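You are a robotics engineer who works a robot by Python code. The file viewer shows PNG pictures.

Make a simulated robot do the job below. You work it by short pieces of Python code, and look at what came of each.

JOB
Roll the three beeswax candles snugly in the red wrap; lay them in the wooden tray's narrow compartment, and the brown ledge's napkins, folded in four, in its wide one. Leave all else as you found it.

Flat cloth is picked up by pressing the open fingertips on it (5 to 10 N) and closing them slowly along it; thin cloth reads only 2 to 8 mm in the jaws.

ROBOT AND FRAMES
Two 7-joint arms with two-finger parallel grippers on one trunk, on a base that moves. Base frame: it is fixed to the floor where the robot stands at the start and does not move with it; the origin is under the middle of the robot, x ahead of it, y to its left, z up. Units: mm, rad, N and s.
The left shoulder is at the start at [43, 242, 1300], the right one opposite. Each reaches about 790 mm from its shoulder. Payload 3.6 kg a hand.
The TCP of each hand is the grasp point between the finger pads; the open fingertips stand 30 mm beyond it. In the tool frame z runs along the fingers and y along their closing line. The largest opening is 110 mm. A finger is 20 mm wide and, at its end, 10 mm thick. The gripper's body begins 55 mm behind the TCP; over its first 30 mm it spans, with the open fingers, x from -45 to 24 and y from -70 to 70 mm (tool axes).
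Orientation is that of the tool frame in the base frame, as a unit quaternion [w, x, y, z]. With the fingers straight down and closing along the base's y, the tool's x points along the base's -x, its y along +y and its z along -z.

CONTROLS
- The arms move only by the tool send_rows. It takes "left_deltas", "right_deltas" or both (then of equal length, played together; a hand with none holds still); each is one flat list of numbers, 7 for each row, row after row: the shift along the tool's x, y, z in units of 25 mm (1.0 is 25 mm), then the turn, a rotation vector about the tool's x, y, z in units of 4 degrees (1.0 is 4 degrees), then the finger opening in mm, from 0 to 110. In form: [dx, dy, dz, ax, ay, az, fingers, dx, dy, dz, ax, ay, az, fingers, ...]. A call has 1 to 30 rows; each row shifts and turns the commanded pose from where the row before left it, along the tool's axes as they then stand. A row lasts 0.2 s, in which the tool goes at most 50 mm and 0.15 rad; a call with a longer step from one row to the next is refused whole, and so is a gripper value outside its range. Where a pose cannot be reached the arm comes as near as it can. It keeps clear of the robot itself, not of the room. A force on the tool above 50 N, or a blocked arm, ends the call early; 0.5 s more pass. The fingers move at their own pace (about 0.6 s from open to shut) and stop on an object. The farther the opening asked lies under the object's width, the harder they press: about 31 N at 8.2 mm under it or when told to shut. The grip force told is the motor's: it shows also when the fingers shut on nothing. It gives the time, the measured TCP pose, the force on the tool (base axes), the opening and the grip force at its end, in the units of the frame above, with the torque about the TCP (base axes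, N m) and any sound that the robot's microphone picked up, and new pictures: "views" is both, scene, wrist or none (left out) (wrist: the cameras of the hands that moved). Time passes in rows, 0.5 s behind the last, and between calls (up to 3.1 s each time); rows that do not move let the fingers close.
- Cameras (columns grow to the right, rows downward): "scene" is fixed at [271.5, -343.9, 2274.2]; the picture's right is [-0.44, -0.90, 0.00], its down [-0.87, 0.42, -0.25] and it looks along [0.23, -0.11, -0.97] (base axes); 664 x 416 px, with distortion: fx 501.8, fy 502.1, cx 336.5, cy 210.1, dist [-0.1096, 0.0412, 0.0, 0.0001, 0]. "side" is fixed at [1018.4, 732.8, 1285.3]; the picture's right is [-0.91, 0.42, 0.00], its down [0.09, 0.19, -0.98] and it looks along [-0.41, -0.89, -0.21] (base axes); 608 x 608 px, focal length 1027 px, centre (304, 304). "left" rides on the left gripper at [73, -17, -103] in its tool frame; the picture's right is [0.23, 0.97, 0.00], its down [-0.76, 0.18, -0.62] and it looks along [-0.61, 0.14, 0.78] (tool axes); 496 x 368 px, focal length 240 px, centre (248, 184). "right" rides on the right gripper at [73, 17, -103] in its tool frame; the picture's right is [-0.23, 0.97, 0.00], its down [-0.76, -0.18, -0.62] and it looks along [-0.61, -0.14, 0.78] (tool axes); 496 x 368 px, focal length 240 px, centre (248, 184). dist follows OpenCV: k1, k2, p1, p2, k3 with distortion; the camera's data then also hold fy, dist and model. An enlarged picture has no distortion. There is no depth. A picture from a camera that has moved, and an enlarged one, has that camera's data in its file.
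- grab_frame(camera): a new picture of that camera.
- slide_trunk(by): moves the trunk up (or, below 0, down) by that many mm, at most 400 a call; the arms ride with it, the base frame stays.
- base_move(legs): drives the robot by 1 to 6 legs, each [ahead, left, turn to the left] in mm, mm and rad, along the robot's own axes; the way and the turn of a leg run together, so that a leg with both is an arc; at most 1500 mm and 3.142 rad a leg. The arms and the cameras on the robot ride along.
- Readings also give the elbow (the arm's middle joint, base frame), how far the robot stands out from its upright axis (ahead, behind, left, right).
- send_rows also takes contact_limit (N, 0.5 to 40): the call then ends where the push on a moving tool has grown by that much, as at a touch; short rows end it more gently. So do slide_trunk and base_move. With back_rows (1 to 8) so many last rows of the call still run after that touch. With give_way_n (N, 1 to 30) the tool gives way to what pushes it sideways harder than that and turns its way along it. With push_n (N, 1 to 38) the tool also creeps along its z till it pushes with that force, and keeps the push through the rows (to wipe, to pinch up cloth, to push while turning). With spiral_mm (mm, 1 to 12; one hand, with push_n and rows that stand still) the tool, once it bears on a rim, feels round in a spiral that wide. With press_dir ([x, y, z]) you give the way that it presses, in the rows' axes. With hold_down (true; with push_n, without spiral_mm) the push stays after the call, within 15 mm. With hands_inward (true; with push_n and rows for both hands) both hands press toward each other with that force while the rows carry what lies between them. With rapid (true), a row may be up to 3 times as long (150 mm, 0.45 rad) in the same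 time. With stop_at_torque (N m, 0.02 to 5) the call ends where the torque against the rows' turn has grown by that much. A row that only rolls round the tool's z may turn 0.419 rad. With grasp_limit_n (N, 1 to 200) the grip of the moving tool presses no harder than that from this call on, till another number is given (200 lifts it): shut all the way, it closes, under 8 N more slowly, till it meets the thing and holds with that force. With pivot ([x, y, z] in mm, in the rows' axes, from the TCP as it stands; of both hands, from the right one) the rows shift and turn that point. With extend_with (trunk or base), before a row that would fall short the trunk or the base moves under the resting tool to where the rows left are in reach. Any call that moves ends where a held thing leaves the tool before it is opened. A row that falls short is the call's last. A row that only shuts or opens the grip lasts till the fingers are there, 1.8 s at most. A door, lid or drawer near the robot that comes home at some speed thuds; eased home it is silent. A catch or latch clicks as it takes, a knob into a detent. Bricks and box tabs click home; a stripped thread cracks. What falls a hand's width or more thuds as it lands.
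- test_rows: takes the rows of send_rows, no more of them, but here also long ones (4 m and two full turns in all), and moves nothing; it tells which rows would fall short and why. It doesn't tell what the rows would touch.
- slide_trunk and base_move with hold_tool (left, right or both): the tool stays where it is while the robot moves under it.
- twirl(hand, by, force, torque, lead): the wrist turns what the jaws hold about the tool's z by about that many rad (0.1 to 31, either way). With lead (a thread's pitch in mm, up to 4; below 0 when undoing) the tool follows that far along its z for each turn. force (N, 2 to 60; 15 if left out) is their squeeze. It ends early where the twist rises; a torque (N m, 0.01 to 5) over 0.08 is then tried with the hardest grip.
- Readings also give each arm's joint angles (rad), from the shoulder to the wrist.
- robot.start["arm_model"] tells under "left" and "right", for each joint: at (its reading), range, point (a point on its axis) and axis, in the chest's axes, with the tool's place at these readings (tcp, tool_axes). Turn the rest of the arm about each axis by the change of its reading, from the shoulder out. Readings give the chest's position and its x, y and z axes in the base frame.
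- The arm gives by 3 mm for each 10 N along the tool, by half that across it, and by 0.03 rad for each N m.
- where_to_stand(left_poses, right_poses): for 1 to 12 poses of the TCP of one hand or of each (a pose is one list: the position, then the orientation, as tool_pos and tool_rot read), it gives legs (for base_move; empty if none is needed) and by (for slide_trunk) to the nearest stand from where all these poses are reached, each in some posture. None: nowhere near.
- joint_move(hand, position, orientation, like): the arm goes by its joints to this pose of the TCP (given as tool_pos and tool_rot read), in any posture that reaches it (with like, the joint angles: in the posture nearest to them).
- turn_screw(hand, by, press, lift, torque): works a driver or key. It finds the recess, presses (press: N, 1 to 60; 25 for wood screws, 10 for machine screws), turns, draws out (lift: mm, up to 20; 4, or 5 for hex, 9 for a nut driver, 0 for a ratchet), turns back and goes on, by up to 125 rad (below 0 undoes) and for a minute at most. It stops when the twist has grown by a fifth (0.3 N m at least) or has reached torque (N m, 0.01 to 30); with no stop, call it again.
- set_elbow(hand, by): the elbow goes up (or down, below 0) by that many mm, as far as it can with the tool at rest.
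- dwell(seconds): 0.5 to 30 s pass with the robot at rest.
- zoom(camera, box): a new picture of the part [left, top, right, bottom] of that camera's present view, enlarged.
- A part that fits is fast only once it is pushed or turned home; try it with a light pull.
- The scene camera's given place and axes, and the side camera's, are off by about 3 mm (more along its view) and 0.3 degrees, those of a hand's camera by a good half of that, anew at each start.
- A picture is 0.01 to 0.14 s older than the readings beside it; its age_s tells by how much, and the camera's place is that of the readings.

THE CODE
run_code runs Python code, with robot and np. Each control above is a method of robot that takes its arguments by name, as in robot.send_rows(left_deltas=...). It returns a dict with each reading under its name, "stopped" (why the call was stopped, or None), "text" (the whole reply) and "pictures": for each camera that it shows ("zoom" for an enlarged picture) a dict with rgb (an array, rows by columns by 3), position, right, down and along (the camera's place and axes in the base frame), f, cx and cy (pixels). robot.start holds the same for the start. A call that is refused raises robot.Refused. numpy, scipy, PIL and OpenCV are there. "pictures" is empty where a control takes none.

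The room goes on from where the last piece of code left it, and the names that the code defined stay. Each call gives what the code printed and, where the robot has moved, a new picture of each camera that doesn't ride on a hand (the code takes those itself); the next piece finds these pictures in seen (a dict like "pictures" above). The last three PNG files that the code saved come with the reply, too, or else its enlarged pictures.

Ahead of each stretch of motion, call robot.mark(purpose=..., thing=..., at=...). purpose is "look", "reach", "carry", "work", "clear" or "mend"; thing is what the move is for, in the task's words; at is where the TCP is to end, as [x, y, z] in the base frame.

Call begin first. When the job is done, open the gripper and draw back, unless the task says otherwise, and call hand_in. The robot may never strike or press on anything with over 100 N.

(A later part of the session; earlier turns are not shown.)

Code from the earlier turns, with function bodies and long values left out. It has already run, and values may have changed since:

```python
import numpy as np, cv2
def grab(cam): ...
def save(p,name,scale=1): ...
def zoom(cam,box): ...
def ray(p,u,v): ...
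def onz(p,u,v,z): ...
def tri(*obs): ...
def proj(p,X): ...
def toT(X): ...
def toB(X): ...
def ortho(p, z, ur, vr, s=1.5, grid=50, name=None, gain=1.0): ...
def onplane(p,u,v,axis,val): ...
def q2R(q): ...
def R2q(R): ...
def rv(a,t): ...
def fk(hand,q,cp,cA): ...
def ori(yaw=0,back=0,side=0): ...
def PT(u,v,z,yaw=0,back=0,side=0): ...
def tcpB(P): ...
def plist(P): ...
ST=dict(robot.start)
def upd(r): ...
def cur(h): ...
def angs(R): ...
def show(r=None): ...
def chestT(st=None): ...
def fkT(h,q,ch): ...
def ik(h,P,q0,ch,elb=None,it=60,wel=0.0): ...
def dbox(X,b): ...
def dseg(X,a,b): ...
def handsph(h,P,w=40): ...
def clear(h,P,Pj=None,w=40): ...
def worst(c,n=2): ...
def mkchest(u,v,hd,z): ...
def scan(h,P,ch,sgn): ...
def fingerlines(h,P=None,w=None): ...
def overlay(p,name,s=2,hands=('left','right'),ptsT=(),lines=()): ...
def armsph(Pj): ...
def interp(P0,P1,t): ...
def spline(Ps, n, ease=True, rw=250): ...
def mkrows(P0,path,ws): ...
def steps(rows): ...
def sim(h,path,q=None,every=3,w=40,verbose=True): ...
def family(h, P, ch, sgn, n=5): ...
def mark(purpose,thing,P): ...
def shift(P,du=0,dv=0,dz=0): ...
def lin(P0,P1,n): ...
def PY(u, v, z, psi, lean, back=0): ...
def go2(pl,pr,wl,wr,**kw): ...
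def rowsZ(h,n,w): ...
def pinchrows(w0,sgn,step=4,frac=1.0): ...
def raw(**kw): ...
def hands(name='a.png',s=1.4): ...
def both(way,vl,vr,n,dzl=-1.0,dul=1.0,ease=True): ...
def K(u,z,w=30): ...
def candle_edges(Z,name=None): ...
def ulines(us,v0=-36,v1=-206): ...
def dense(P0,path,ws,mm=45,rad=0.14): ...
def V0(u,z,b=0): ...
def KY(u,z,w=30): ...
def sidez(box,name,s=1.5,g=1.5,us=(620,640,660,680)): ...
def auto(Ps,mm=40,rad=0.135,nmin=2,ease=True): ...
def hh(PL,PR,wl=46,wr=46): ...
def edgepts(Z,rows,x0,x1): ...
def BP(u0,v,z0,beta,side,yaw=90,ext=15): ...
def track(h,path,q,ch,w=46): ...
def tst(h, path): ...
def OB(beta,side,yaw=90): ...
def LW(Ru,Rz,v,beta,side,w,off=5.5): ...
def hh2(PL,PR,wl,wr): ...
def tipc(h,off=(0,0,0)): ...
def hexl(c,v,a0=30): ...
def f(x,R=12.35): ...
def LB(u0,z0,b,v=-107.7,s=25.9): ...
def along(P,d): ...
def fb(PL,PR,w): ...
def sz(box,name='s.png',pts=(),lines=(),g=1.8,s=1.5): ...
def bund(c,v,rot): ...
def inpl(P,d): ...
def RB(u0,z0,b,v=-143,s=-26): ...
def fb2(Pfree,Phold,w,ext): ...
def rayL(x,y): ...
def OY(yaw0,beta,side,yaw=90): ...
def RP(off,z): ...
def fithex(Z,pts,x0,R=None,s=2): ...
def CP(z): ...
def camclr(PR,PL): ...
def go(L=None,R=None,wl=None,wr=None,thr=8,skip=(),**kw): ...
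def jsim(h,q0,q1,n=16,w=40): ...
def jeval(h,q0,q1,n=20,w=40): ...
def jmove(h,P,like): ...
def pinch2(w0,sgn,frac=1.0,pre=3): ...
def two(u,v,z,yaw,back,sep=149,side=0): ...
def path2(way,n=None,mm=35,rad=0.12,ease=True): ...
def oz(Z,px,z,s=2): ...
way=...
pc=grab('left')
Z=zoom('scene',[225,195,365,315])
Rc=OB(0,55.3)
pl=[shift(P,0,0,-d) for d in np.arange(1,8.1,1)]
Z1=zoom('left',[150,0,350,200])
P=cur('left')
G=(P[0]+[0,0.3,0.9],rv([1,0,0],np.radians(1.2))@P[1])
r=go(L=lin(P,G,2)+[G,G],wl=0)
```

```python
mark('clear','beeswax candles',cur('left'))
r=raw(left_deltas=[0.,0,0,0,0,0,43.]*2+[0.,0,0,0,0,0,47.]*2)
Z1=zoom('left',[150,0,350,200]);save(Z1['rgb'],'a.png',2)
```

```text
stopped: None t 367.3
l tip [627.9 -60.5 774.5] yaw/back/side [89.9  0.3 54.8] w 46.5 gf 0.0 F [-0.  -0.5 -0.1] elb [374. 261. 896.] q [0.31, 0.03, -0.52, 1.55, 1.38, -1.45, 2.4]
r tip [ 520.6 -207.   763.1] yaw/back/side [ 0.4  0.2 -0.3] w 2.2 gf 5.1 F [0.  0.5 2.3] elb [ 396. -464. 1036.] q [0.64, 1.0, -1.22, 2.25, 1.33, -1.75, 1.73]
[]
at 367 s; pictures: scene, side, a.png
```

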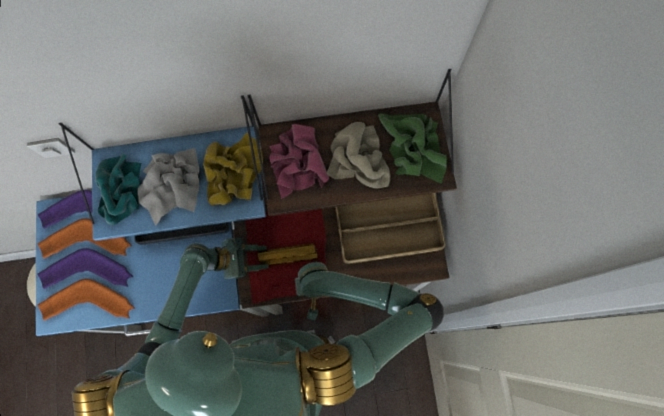

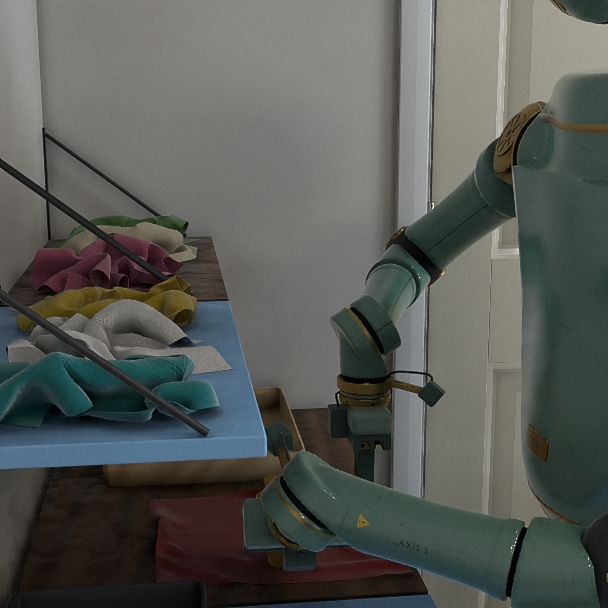

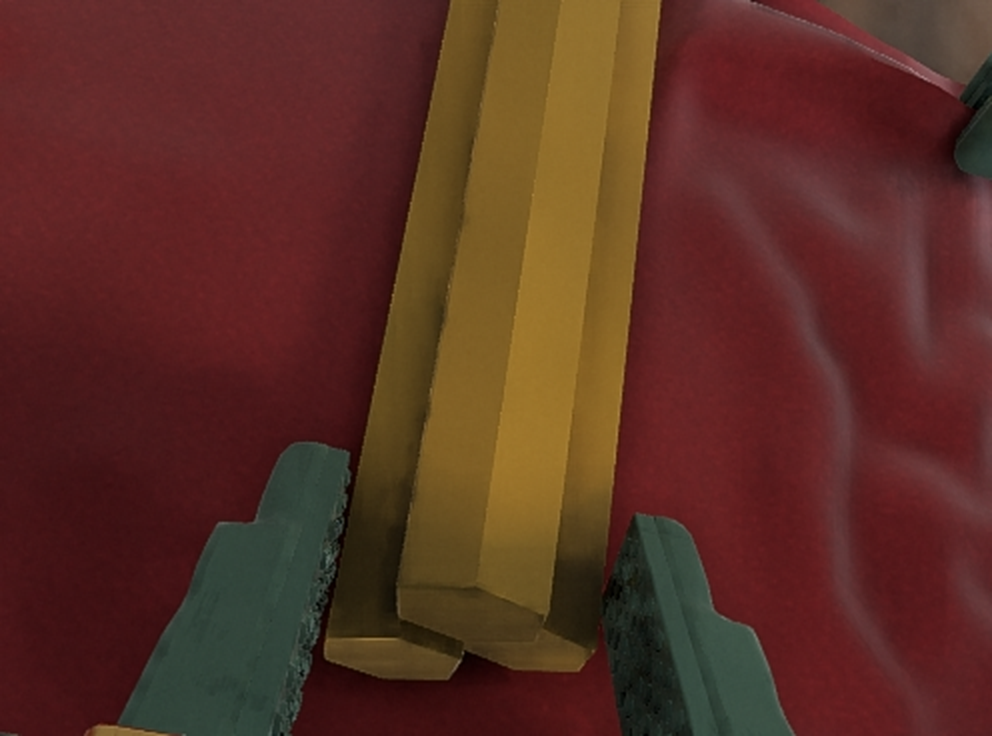

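```python
r=raw(left_deltas=[0.,0,0,0,0,0,51.]*3)
Z1=zoom('left',[150,0,350,200]);save(Z1['rgb'],'a.png',2)
Z=zoom('scene',[225,195,365,315]);ortho(Z,756,(440,820),(-330,100),2,50,'b.png',1.3)
```

```text
stopped: None t 368.3
l tip [628.2 -60.5 774.1] yaw/back/side [89.9  0.3 54.9] w 51.5 gf 0.1 F [-0.1 -0.4  0. ] elb [374. 261. 896.] q [0.31, 0.03, -0.52, 1.55, 1.38, -1.44, 2.4]
r tip [ 520.6 -207.   763.1] yaw/back/side [ 0.2  0.2 -0.3] w 2.2 gf 5.6 F [0.2 0.7 2.3] elb [ 396. -464. 1036.] q [0.64, 1.0, -1.22, 2.25, 1.33, -1.75, 1.73]
[]
at 368 s; pictures: scene, side, a.png, b.png
```

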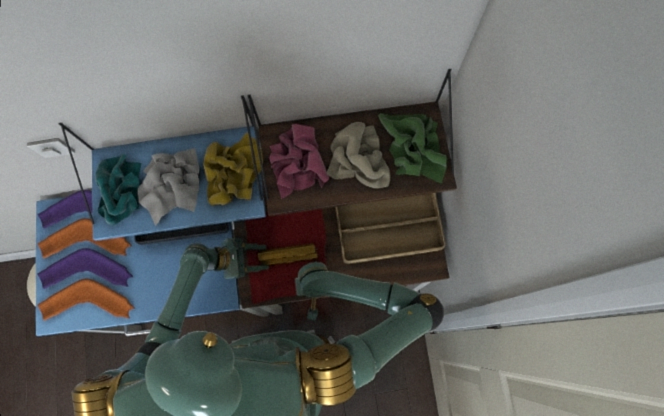

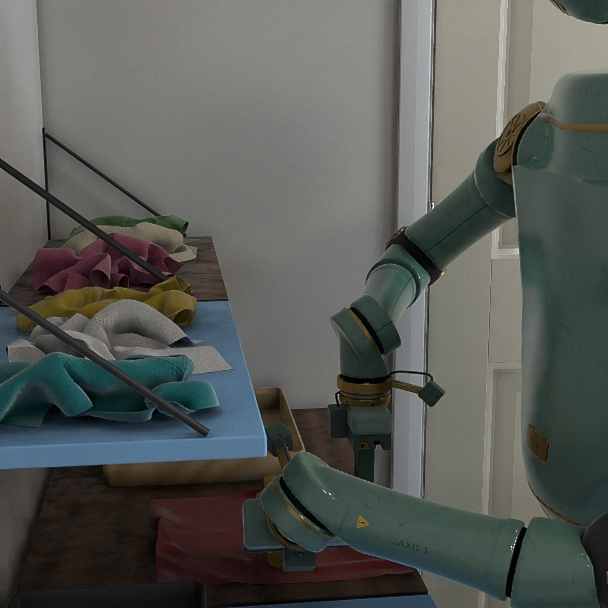

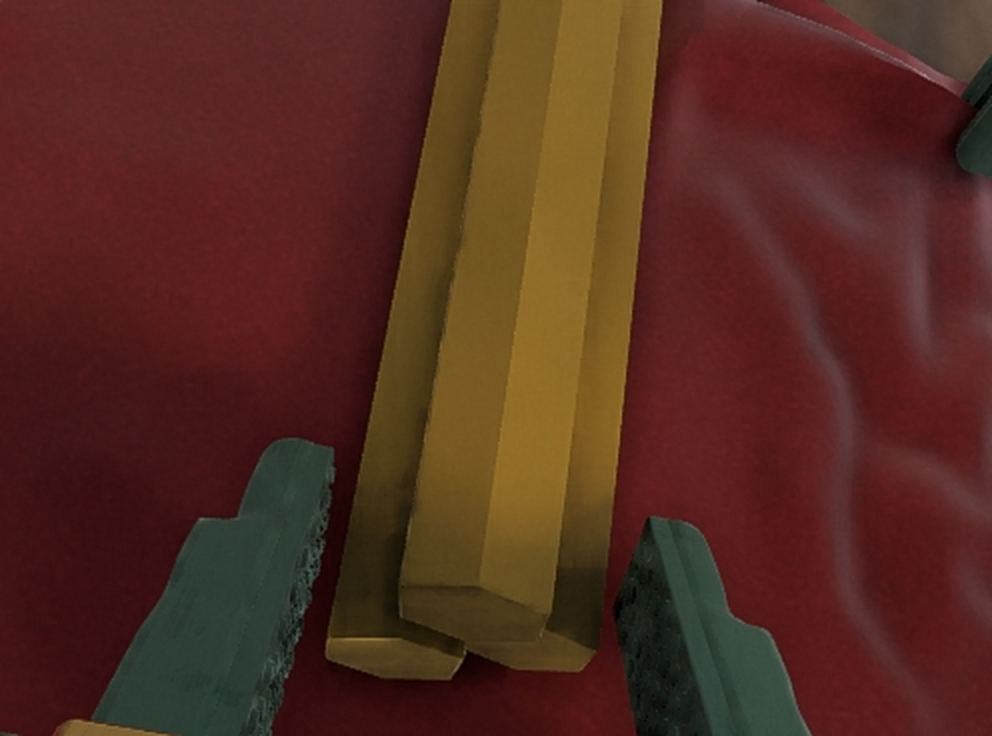

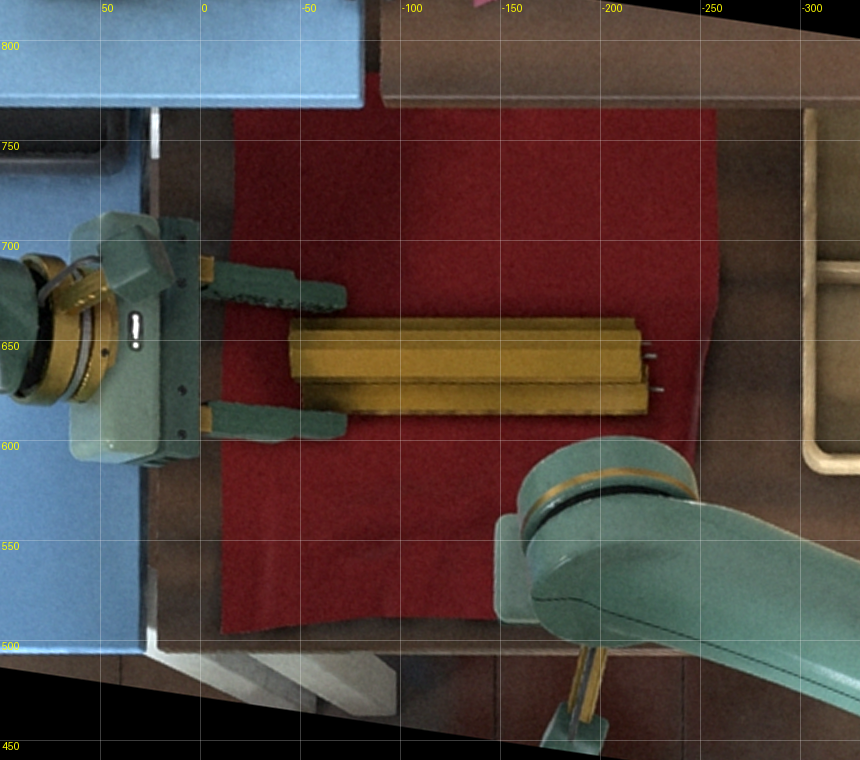

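```python
P=cur('left')
wayL=[P,along(P,-40),(np.array([615,2,828.]),OB(0,48)),PT(565,0,835,48,1,24),PT(527,-26,805,8,0,4),PT(520,-33,780,0,0)]
pl=auto(wayL,32,0.125);print(len(pl),min(hh2(Q,cur('right'),51,3)[0] for Q in pl))
def stackclr(h,P,w,c=(628,-36,-208)):
    X,r=handsph(h,P,w);F=[P[0]+P[1]@np.array([x,sg*(w/2+5),z]) for sg in(-1,1) for z in(-5,-15,-25,-35,-45,-55) for x in(-5,5)]
    X=np.vstack([X,F]);r=np.r_[r,np.full(len(F),6)]
    d=np.min([dseg(X,np.array([c[0]+du,c[1]-10,z]),np.array([c[0]+du,c[2]+10,z])) for du,z in((-11,773),(11,773),(0,792))],0)-12.5-r
    return round(d.min())
print([stackclr('left',Q,51) for Q in pl])
mark('reach','near-left corner of the red wrap',PT(520,-33,758,0,0))
r=go(L=pl,wl=[51]*7+[32]*(len(pl)-7),grasp_limit_n=200)
pl_=grab('left');ortho(pl_,758,(470,620),(-120,40),4,20,'a.png',1.3)
Zs=sz([100,400,440,608],'c.png',g=1.8,s=1.5)
```

```text
22 35
[2, 12, 25, 42, 48, 47, 47, 48, 49, 50, 52, 55, 57, 59, 60, 63, 66, 68, 70, 72, 73, 74]
stopped: None t 373.3
l tip [519.8 -32.8 780.4] yaw/back/side [ 0.1 -0.1 -0.3] w 32.5 gf 0.0 F [ 0.  -0.4 -0.3] elb [468. 244. 939.] q [0.7, 0.02, -1.3, 1.77, 1.48, -2.4, 2.35]
r tip [ 520.7 -206.9  763.2] yaw/back/side [ 0.4  0.2 -0.3] w 2.2 gf 5.2 F [0.3 0.7 2. ] elb [ 396. -464. 1036.] q [0.64, 1.0, -1.22, 2.25, 1.33, -1.75, 1.73]
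["left joints allow a turn about the tool's z of: [5.236, -0.698]"]
left err [-0.2  0.2  0.4] [('table', (99, 'h27')), ('ledge', (121, 'h0')), ('rod', (175, 'h0'))]
at 373 s; pictures: scene, side, a.png, c.png
```

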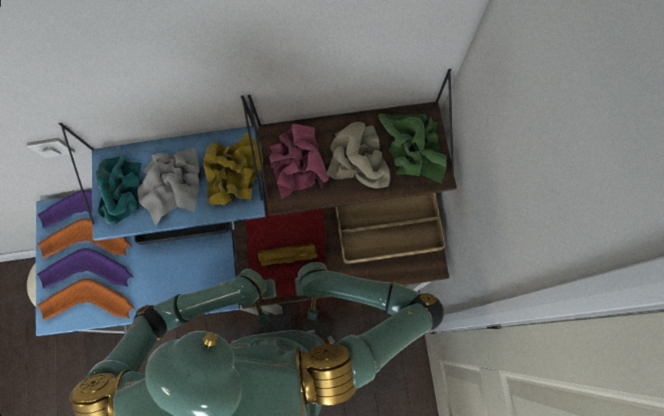

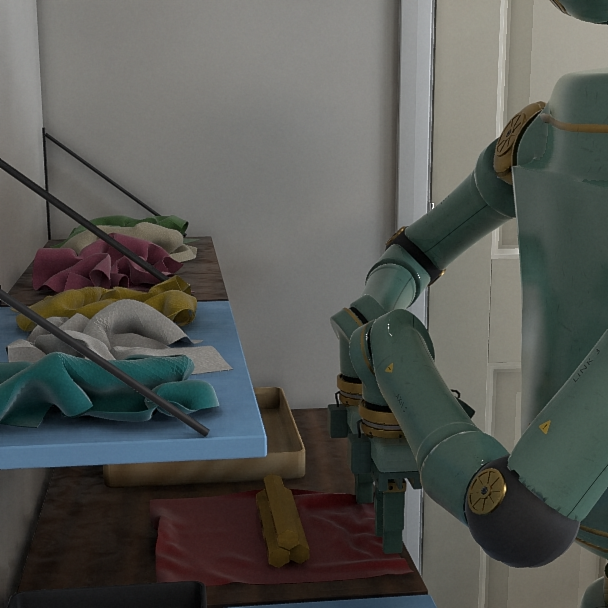

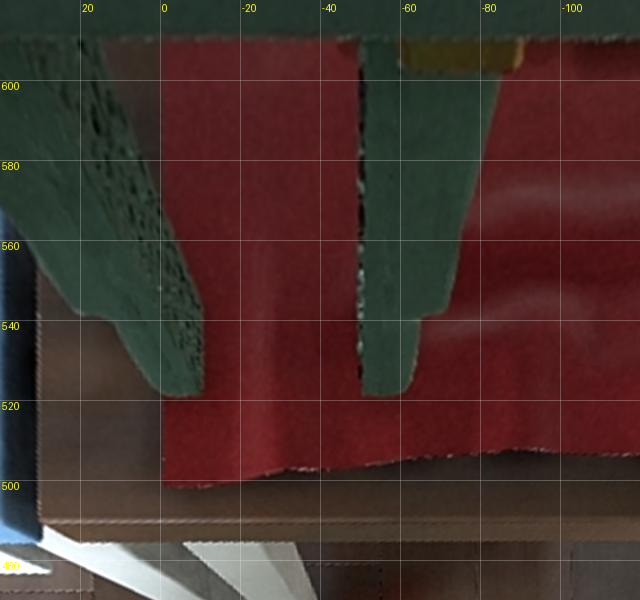

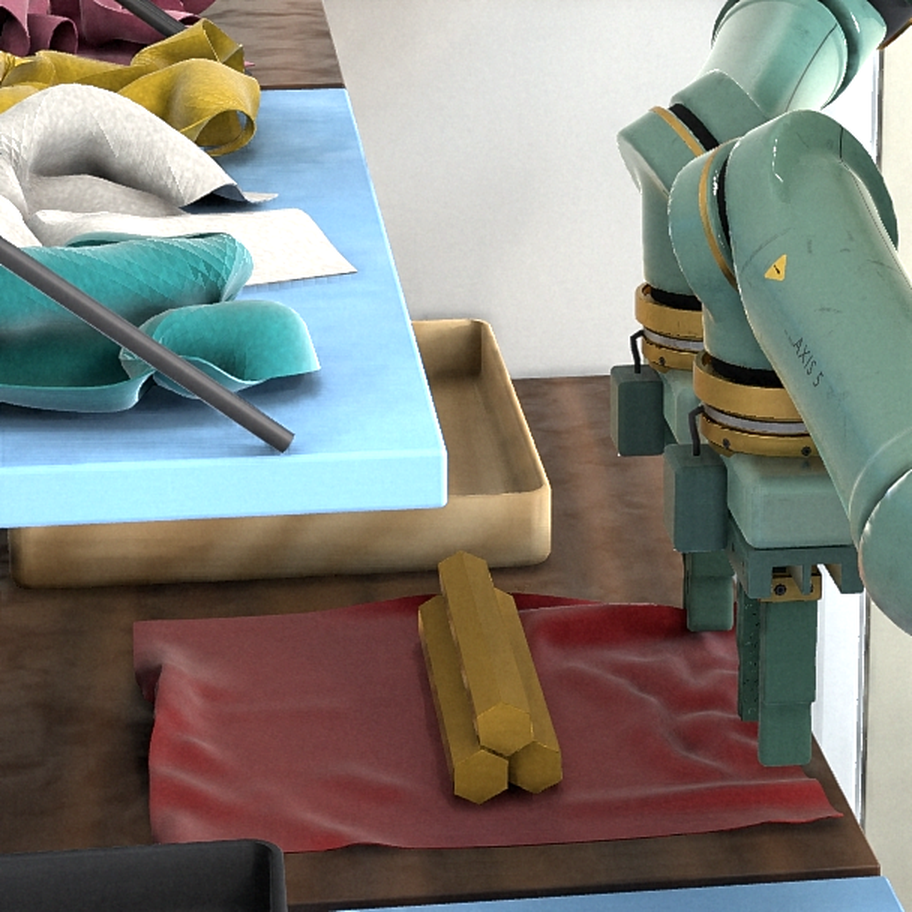

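```python
GL=PT(520,-31.5,760,0,0)
r=go(L=lin(cur('left'),GL,2),wl=32)
mark('work','red wrap',GL)
r=raw(left_deltas=pinch2(32,-1,0.9),push_n=8)
print(hh2(cur('left'),cur('right'),3,3))
hands()
```

```text
stopped: None t 374.1
l tip [520.8 -31.7 759.5] yaw/back/side [ 0.2 -0.3  0.2] w 32.5 gf 0.1 F [-0.2 -0.2  0. ] elb [459. 248. 933.] q [0.66, 0.03, -1.3, 1.73, 1.37, -2.29, 2.24]
r tip [ 520.6 -207.1  763.1] yaw/back/side [ 0.2  0.2 -0.3] w 2.2 gf 5.3 F [0.2 0.7 2.3] elb [ 396. -464. 1036.] q [0.64, 1.0, -1.22, 2.25, 1.33, -1.75, 1.73]
["left joints allow a turn about the tool's z of: [5.236, -0.873]"]
left err [ 0.8 -0.2 -0.5] [('table', (78, 'h28')), ('ledge', (124, 'h0')), ('rod', (179, 'h0'))]
stopped: None t 376.5
l tip [520.8 -44.9 757.4] yaw/back/side [-0.2 -0.   0. ] w 2.0 gf 30.6 F [0.6 0.6 5.8] elb [459. 235. 934.] q [0.66, -0.02, -1.31, 1.68, 1.35, -2.28, 2.23]
r tip [ 520.4 -206.9  763.2] yaw/back/side [ 0.2  0.2 -0.3] w 2.2 gf 5.0 F [0.2 0.6 2. ] elb [ 396. -464. 1036.] q [0.64, 1.0, -1.22, 2.25, 1.33, -1.75, 1.73]
[]
(22, 7, 23)
at 377 s; pictures: scene, side, a.png
```

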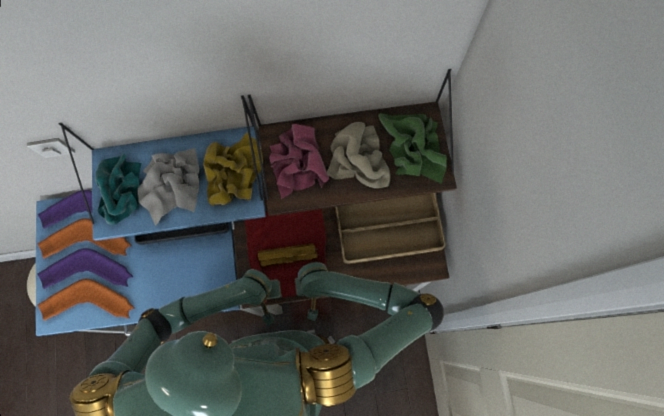

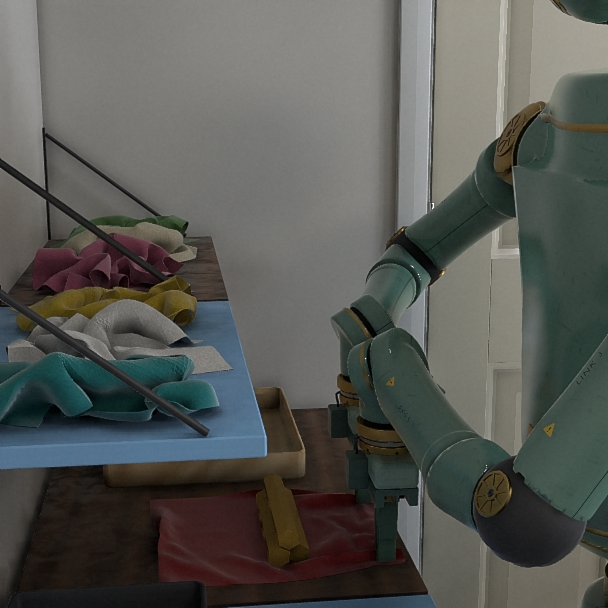

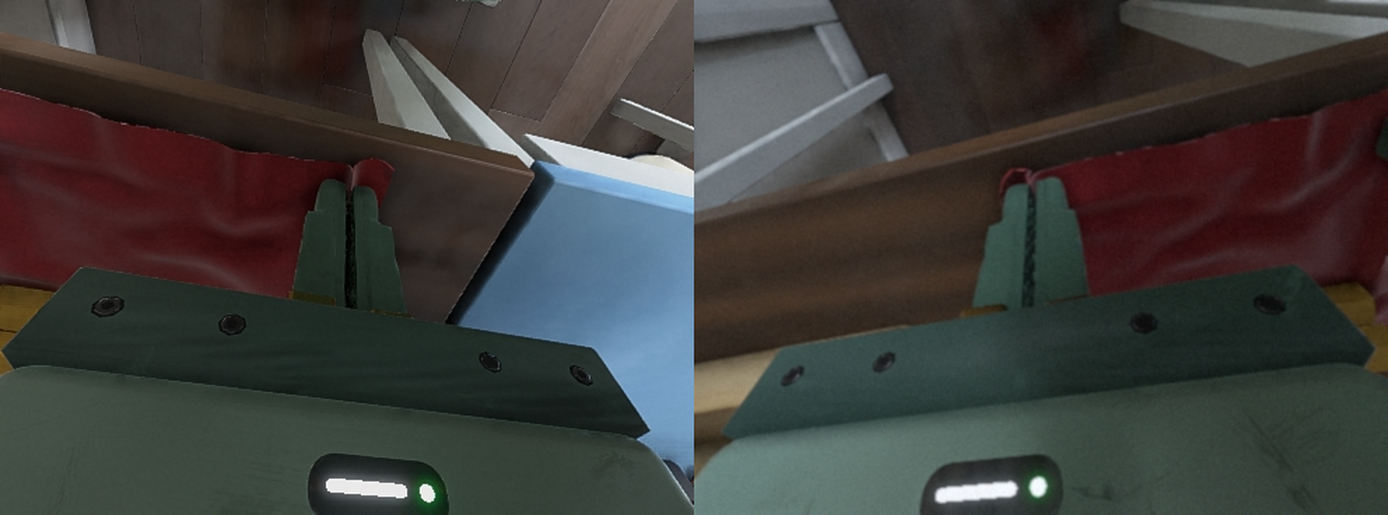

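```python
US=(628.0,631.5);Z0=(758.0,762.5);VV=(-45.0,-207.0)
def fl(du,dz,b=0,dv=0,yaw=0,side=0,duL=0,dzL=0):
    return (np.array([US[0]+du+duL,VV[0]-dv,Z0[0]+dz+dzL]),rv([0,0,1],-np.radians(yaw))@ori(0,b,side)),(np.array([US[1]+du,VV[1]+dv,Z0[1]+dz]),rv([0,0,1],np.radians(yaw))@ori(0,b,-side))
way=[fl(-100,22,duL=3),fl(-80,43,duL=3),fl(-58,55,duL=2),fl(-34,59,duL=1)]
pl,pr=path2(way,n=10)
mark('work','red wrap',fl(5,55)[1])
r=go(L=pl,R=pr,wl=0,wr=0)
hands()
Zs=sz([210,460,390,608],'c.png',g=1.8,s=1.5)
```

```text
stopped: None t 379.0
l tip [595.  -44.3 814.4] yaw/back/side [ 0.5 -0.1  0. ] w 1.8 gf 31.1 F [-0.1 -0.3  0. ] elb [502. 222. 969.] q [0.83, -0.06, -1.17, 1.59, 1.56, -2.41, 2.22]
r tip [ 597.8 -206.7  820.6] yaw/back/side [-0.   0.   0.2] w 2.2 gf 5.7 F [0.1 0.3 0.4] elb [ 444. -451. 1055.] q [0.88, 0.93, -1.16, 2.14, 1.65, -1.92, 1.72]
["left joints allow a turn about the tool's z of: [5.061, -0.698]", "right joints allow a turn about the tool's z of: [1.222, -4.712]"]
left err [-0.   0.7 -2.6] [('ledge', (43, 'h0')), ('rod', (97, 'h0')), ('table', (133, 'h28'))]
right err [ 0.3  0.3 -0.9] [('ledge', (40, 'h0')), ('rod', (104, 'h0')), ('tray', (114, 'h9'))]
at 379 s; pictures: scene, side, a.png, c.png
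```

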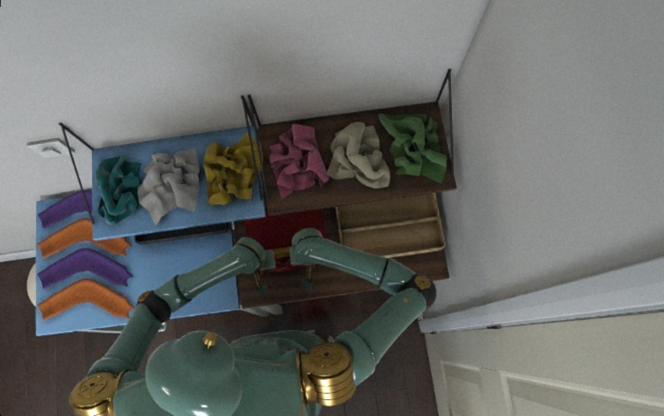

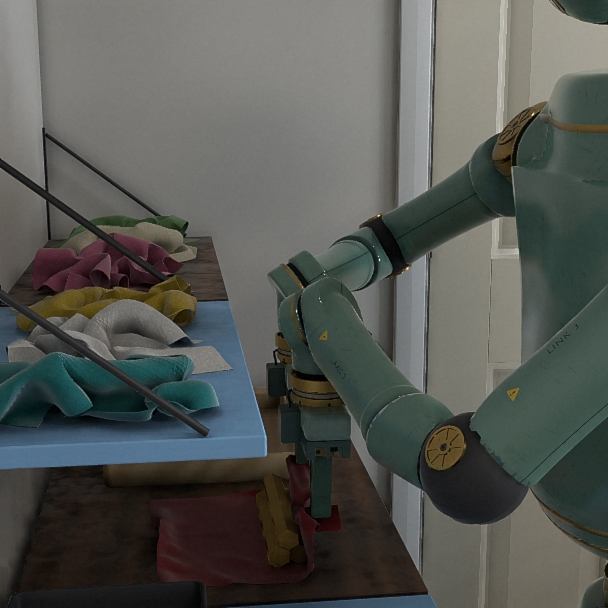

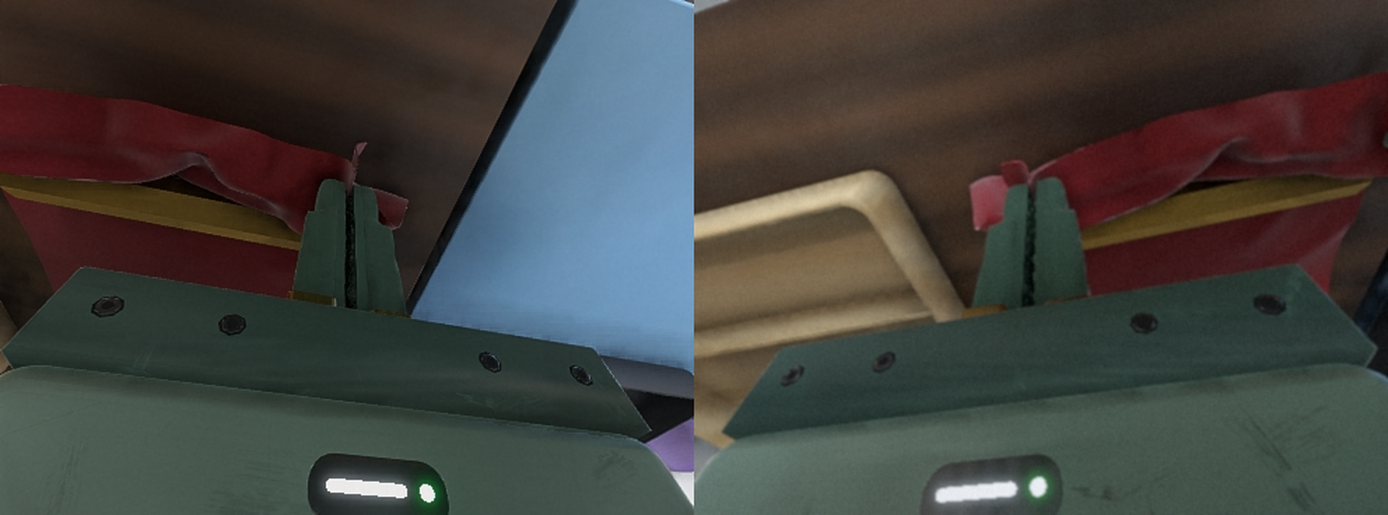

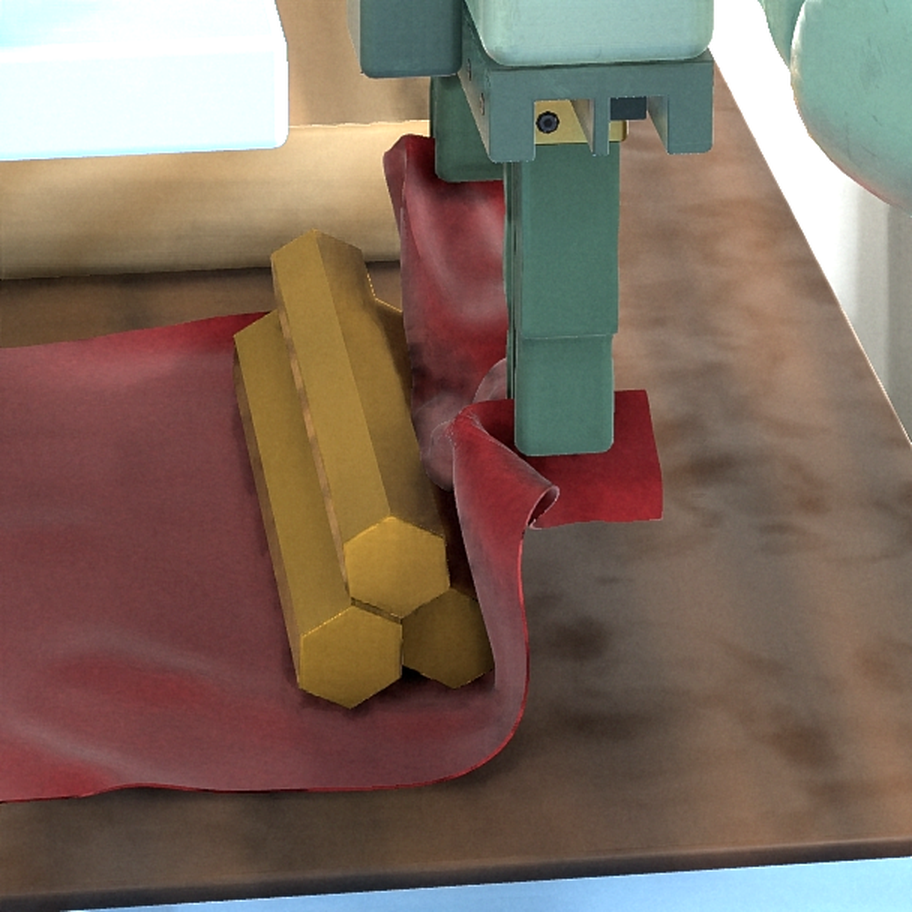

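```python
def fs(du,dz,phi,sig,psi,dv=0):
    return (np.array([US[0]+du,VV[0]-dv,Z0[0]+dz]),OB(-phi,sig,psi)),(np.array([US[1]+du,VV[1]+dv,Z0[1]+dz]),OB(-phi,-sig,-psi))
for (phi,sig,psi) in((10,52,110),(0,52,120),(20,52,100)):
    way=[fs(-33,62,0,22,22,2),fs(-28,68,0,42,55,4),fs(-10,72,phi/2,sig,88,5),fs(16,66,phi,sig,psi,5),fs(32,52,phi,sig,psi,5)]
    pl,pr=path2(way,mm=30,rad=0.11);print(len(pl),min(hh2(a,b,3,3)[0] for a,b in zip(pl,pr)),[stackclr('left',Q,3) for Q in pl][::3])
    qL=sim('left',pl,every=7,w=3);qR=sim('right',pr,every=7,w=3)
    print(robot.test_rows(left_deltas=mkrows(cur('left'),pl,0),right_deltas=mkrows(cur('right'),pr,0))['text'][:500])
```

```text
29 26 [21, 22, 24, 25, 24, 23, 20, 18, 16, 15]
0 [595. -45. 815.] e0 elb [500. 227. 966.] [0.82, -0.05, -1.15, 1.6, 1.54, -2.38, 2.22] [('ledge', (41, 'h0')), ('rod', (99, 'h0'))]
7 [595. -47. 820.] e0 elb [455. 271. 930.] [0.62, 0.09, -0.95, 1.81, 1.33, -2.02, 2.19] [('ledge', (43, 'h0')), ('table', (121, 'h23'))]
14 [601. -49. 826.] e0 elb [399. 288. 904.] [0.4, 0.12, -0.7, 1.85, 1.32, -1.7, 2.36] [('ledge', (45, 'h0')), ('table', (103, 'h23'))]
21 [621. -50. 830.] e0 elb [398. 277. 903.] [0.39, 0.08, -0.56, 1.71, 1.49, -1.66, 2.81] [('ledge', (34, 'h0')), ('bin', (75, 'h7'))]
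28 [660. -50. 810.] e0 elb [396. 149. 927.] [0.39, -0.39, -0.01, 1.46, 1.3, -2.14, 2.95] [('bin', (27, 'h7')), ('ledge', (35, 'h0'))]
left min [('ledge', (24, 'h0', 26)), ('bin', (27, 'h7', 28)), ('table', (69, 'h7', 28)), ('rod', (99, 'h0', 0))]
0 [ 598. -207.  821.] e0 elb [ 440. -454. 1056.] [0.86, 0.95, -1.14, 2.13, 1.65, -1.88, 1.71] [('ledge', (39, 'h0')), ('rod', (106, 'h0'))]
7 [ 599. -205.  825.] e0 elb [ 392. -486. 1071.] [0.68, 1.11, -0.95, 2.08, 1.73, -1.4, 1.57] [('ledge', (39, 'h0')), ('frame', (82, 'a9'))]
14 [ 604. -203.  831.] e0 elb [ 369. -496. 1078.] [0.55, 1.18, -0.87, 1.9, 2.12, -1.13, 1.63] [('ledge', (40, 'h0')), ('tray', (67, 'h7'))]
21 [ 625. -202.  834.] e0 elb [ 389. -485. 1067.] [0.65, 1.11, -0.94, 1.69, 2.42, -1.24, 2.09] [('ledge', (28, 'h0')), ('tray', (61, 'h5'))]
28 [ 664. -202.  814.] e0 elb [ 429. -458. 1050.] [0.79, 0.96, -1.04, 1.43, 2.5, -1.38, 2.43] [('ledge', (30, 'h0')), ('tray', (31, 'h23'))]
right min [('ledge', (19, 'h0', 25)), ('tray', (31, 'h23', 28)), ('frame', (72, 'a9', 14)), ('table', (73, 'h23', 28))]
every row is in reach
29 26 [21, 22, 24, 25, 24, 23, 20, 18, 16, 14]
0 [595. -45. 815.] e0 elb [500. 227. 965.] [0.82, -0.05, -1.15, 1.61, 1.54, -2.38, 2.22] [('ledge', (41, 'h0')), ('rod', (99, 'h0'))]
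7 [595. -47. 820.] e0 elb [455. 271. 929.] [0.62, 0.09, -0.94, 1.81, 1.33, -2.02, 2.19] [('ledge', (43, 'h0')), ('table', (121, 'h23'))]
14 [601. -49. 827.] e0 elb [397. 288. 903.] [0.4, 0.12, -0.69, 1.85, 1.32, -1.7, 2.37] [('ledge', (46, 'h0')), ('table', (102, 'h23'))]
21 [624. -50. 830.] e0 elb [386. 274. 899.] [0.35, 0.07, -0.55, 1.76, 1.4, -1.62, 2.83] [('ledge', (41, 'h0')), ('bin', (77, 'h7'))]
28 [660. -50. 810.] e0 elb [373. 148. 920.] [0.31, -0.39, -0.05, 1.56, 1.2, -2.02, 2.94] [('bin', (35, 'h7')), ('ledge', (38, 'h0'))]
left min [('ledge', (33, 'h0', 26)), ('bin', (35, 'h7', 28)), ('table', (71, 'h7', 28)), ('rod', (99, 'h0', 0))]
0 [ 598. -207.  821.] e0 elb [ 440. -454. 1056.] [0.86, 0.95, -1.14, 2.13, 1.65, -1.88, 1.71] [('ledge', (39, 'h0')), ('rod', (106, 'h0'))]
7 [ 599. -205.  825.] e0 elb [ 391. -486. 1072.] [0.67, 1.12, -0.95, 2.07, 1.73, -1.4, 1.57] [('ledge', (39, 'h0')), ('frame', (82, 'a9'))]
14 [ 605. -203.  831.] e0 elb [ 369. -496. 1078.] [0.55, 1.18, -0.87, 1.9, 2.13, -1.13, 1.64] [('ledge', (41, 'h0')), ('tray', (67, 'h7'))]
21 [ 627. -202.  834.] e0 elb [ 381. -489. 1071.] [0.61, 1.13, -0.93, 1.73, 2.38, -1.13, 2.09] [('ledge', (35, 'h0')), ('tray', (61, 'h5'))]
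28 [ 664. -202.  814.] e0 elb [ 411. -469. 1055.] [0.73, 1.02, -1.01, 1.54, 2.42, -1.2, 2.43] [('ledge', (33, 'h0')), ('tray', (34, 'h23'))]
right min [('ledge', (27, 'h0', 26)), ('tray', (34, 'h23', 28)), ('frame', (72, 'a9', 13)), ('table', (76, 'h23', 28))]
every row is in reach
28 26 [21, 22, 24, 25, 24, 23, 20, 17, 16, 14]
0 [595. -45. 815.] e0 elb [500. 227. 965.] [0.82, -0.05, -1.15, 1.61, 1.54, -2.38, 2.22] [('ledge', (41, 'h0')), ('rod', (99, 'h0'))]
7 [595. -47. 820.] e0 elb [454. 272. 929.] [0.61, 0.09, -0.94, 1.81, 1.33, -2.01, 2.19] [('ledge', (43, 'h0')), ('table', (120, 'h23'))]
14 [601. -49. 827.] e0 elb [400. 287. 904.] [0.41, 0.12, -0.69, 1.84, 1.34, -1.71, 2.4] [('ledge', (43, 'h0')), ('table', (104, 'h23'))]
21 [621. -50. 830.] e0 elb [410. 278. 907.] [0.43, 0.08, -0.57, 1.66, 1.57, -1.7, 2.85] [('ledge', (28, 'h0')), ('bin', (69, 'h7'))]
27 [660. -50. 810.] e0 elb [503. 327. 973.] [0.83, 0.27, -1.06, 1.33, 1.96, -1.26, 2.86] [('bin', (20, 'h7')), ('ledge', (41, 'h0'))]
left min [('bin', (20, 'h7', 27)), ('ledge', (23, 'h0', 23)), ('table', (64, 'h7', 27)), ('rod', (99, 'h0', 0))]
0 [ 598. -207.  821.] e0 elb [ 440. -454. 1056.] [0.86, 0.95, -1.14, 2.13, 1.65, -1.88, 1.71] [('ledge', (39, 'h0')), ('rod', (106, 'h0'))]
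7 [ 599. -205.  825.] e0 elb [ 391. -486. 1072.] [0.67, 1.12, -0.94, 2.07, 1.74, -1.4, 1.57] [('ledge', (39, 'h0')), ('frame', (82, 'a9'))]
14 [ 605. -203.  831.] e0 elb [ 371. -495. 1077.] [0.56, 1.17, -0.88, 1.89, 2.14, -1.15, 1.66] [('ledge', (38, 'h0')), ('tray', (68, 'h7'))]
21 [ 624. -202.  834.] e0 elb [ 399. -479. 1064.] [0.69, 1.08, -0.97, 1.63, 2.47, -1.34, 2.15] [('ledge', (22, 'h0')), ('tray', (60, 'h5'))]
27 [ 664. -202.  814.] e0 elb [ 448. -443. 1046.] [0.86, 0.89, -1.08, 1.3, 2.59, -1.56, 2.42] [('tray', (27, 'h23')), ('ledge', (33, 'a15'))]
right min [('ledge', (18, 'h0', 23)), ('tray', (27, 'h23', 27)), ('table', (68, 'h23', 27)), ('frame', (72, 'a9', 13))]
every row is in reach
at 379 s; pictures: scene, side
```

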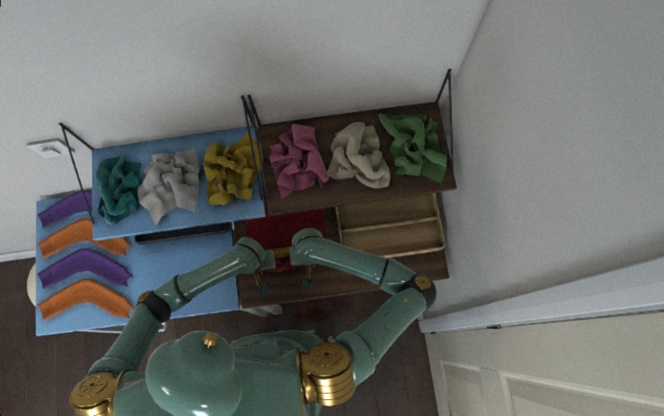

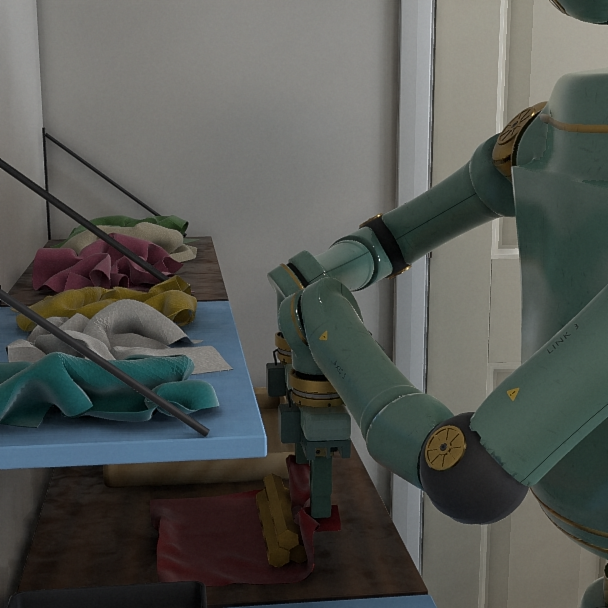

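```python
way=[fs(-33,60,0,22,22,2),fs(-28,64,0,42,55,4),fs(-14,68,4,52,86,5)]
pl,pr=path2(way,mm=30,rad=0.115);print(len(pl))
r=go(L=pl,R=pr,wl=0,wr=0)
hands()
Zs=sz([210,460,390,608],'c.png',g=1.8,s=1.5)
Z=zoom('scene',[235,215,335,300]);ortho(Z,800,(520,760),(-290,20),3,50,'b.png',1.5)
```

```text
21
stopped: None t 383.6
l tip [614.  -50.4 825.5] yaw/back/side [89.2 -2.5 52.4] w 2.0 gf 31.1 F [ 0.2 -0.6  0. ] elb [388. 282. 901.] q [0.36, 0.1, -0.57, 1.74, 1.45, -1.62, 2.66]
r tip [ 617.4 -202.2  830.3] yaw/back/side [-89.3  -2.5 -52.3] w 2.2 gf 5.1 F [0.  0.2 0.3] elb [ 380. -488. 1068.] q [0.6, 1.12, -0.92, 1.72, 2.4, -1.19, 1.94]
["left joints allow a turn about the tool's z of: [5.585, -0.349]", "right joints allow a turn about the tool's z of: [1.222, -5.934]"]
left err [ 0.  -0.4 -0.5] [('ledge', (45, 'h0')), ('bin', (80, 'h7')), ('table', (93, 'h5'))]
right err [-0.1 -0.2 -0.2] [('ledge', (39, 'h0')), ('tray', (56, 'h5')), ('frame', (81, 'a9'))]
at 384 s; pictures: scene, side, a.png, c.png, b.png
```

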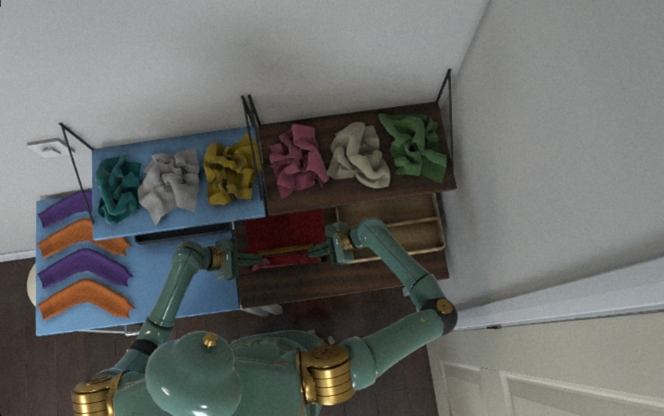

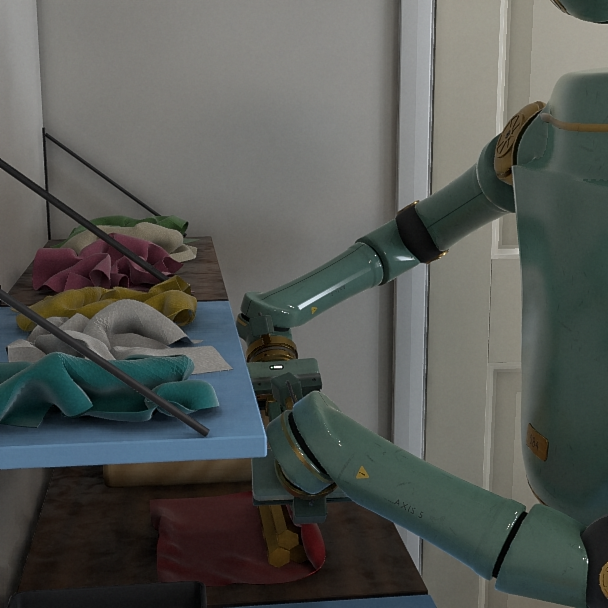

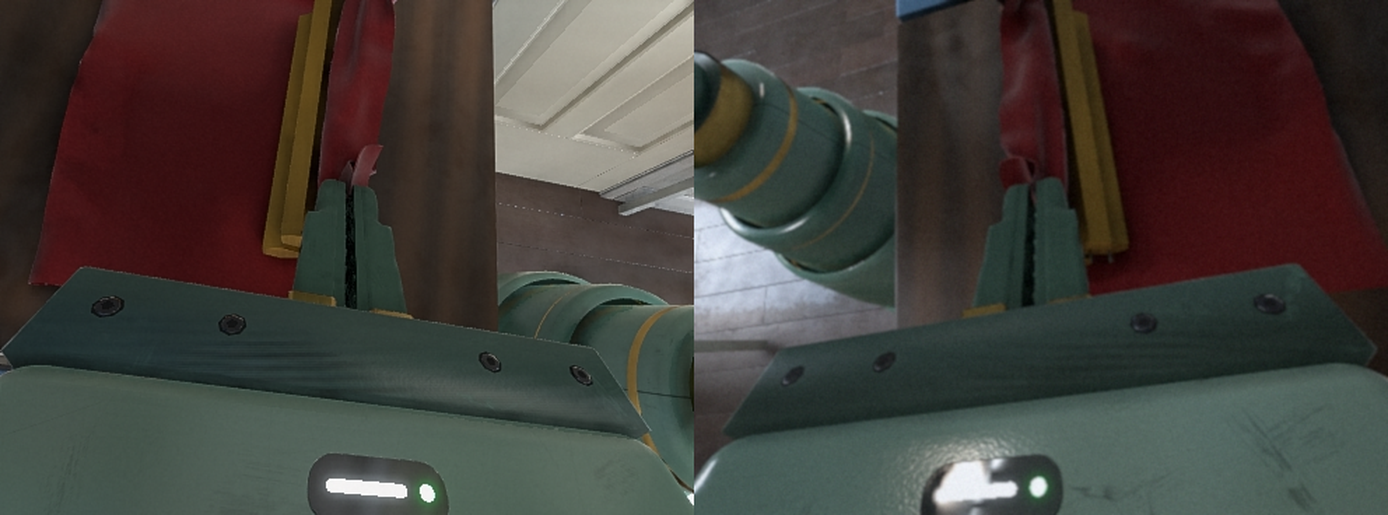

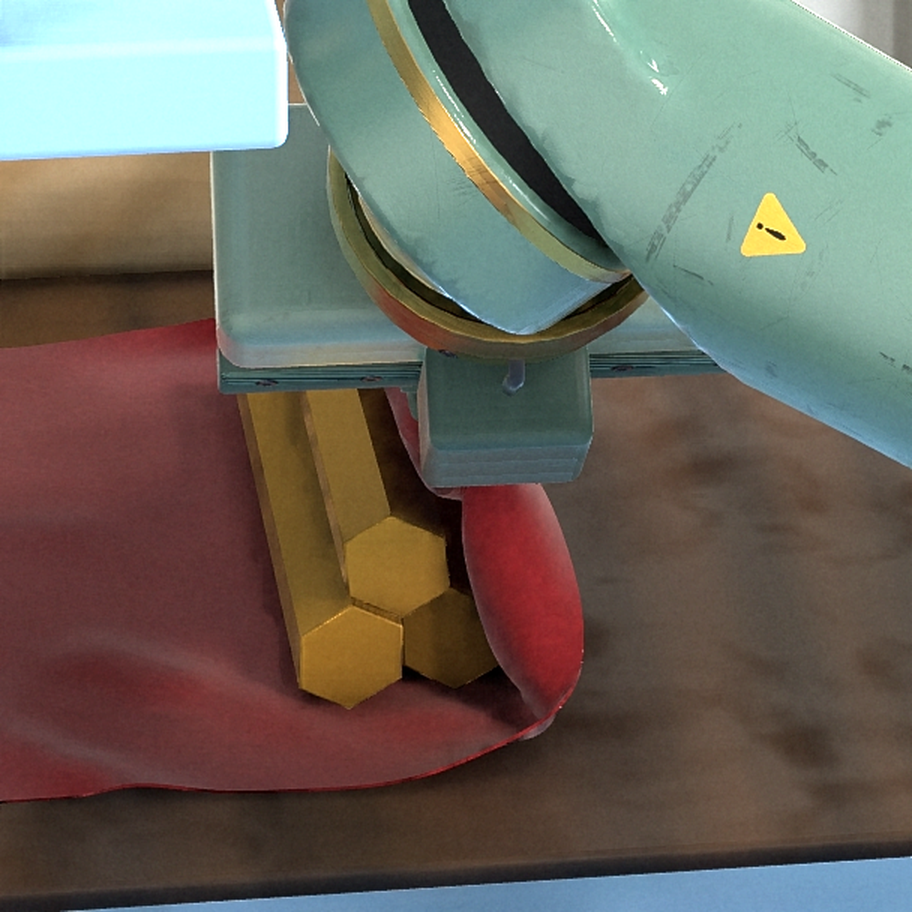

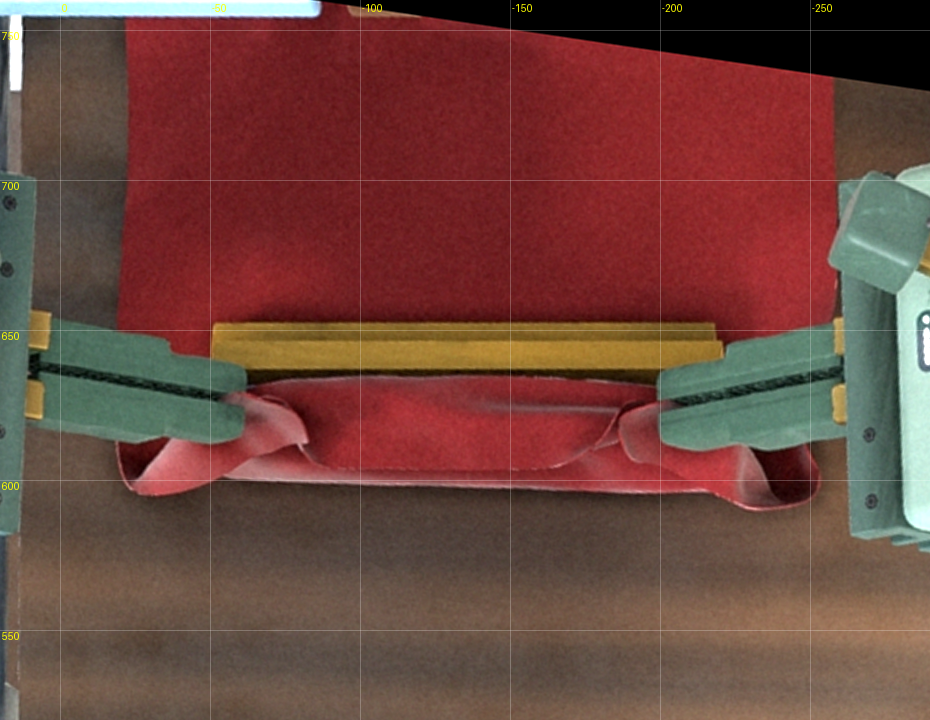

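```python
way=[fs(4,68,8,53,100,3),fs(22,59,12,54,112,1)]
pl,pr=path2(way,n=8)
r=go(L=pl,R=pr,wl=0,wr=0)
hands()
Zs=sz([210,460,390,608],'c.png',g=1.8,s=1.5)
Z=zoom('scene',[235,215,335,300]);ortho(Z,800,(520,760),(-290,20),3,50,'b.png',1.5)
```

```text
stopped: None t 385.9
l tip [649.8 -46.  817.8] yaw/back/side [121.4  -7.2  54.5] w 2.0 gf 30.7 F [-0.1 -0.7  0. ] elb [497. 356. 976.] q [0.83, 0.37, -1.14, 1.5, 1.86, -1.07, 3.0]
r tip [ 653.2 -205.6  822.3] yaw/back/side [-121.3   -7.1  -54.5] w 2.0 gf 5.3 F [0.1 0.3 0.2] elb [ 423. -464. 1057.] q [0.79, 1.0, -1.06, 1.45, 2.56, -1.39, 2.46]
["left joints allow a turn about the tool's z of: [6.109, 0.0]", "right joints allow a turn about the tool's z of: [0.698, -6.283]"]
left err [-0.2 -0.   0.8] [('bin', (34, 'h7')), ('ledge', (35, 'h0')), ('table', (71, 'h7'))]
right err [-0.3  0.4  0.8] [('ledge', (29, 'h0')), ('tray', (33, 'h23')), ('table', (75, 'h23'))]
at 386 s; pictures: scene, side, a.png, c.png, b.png
```

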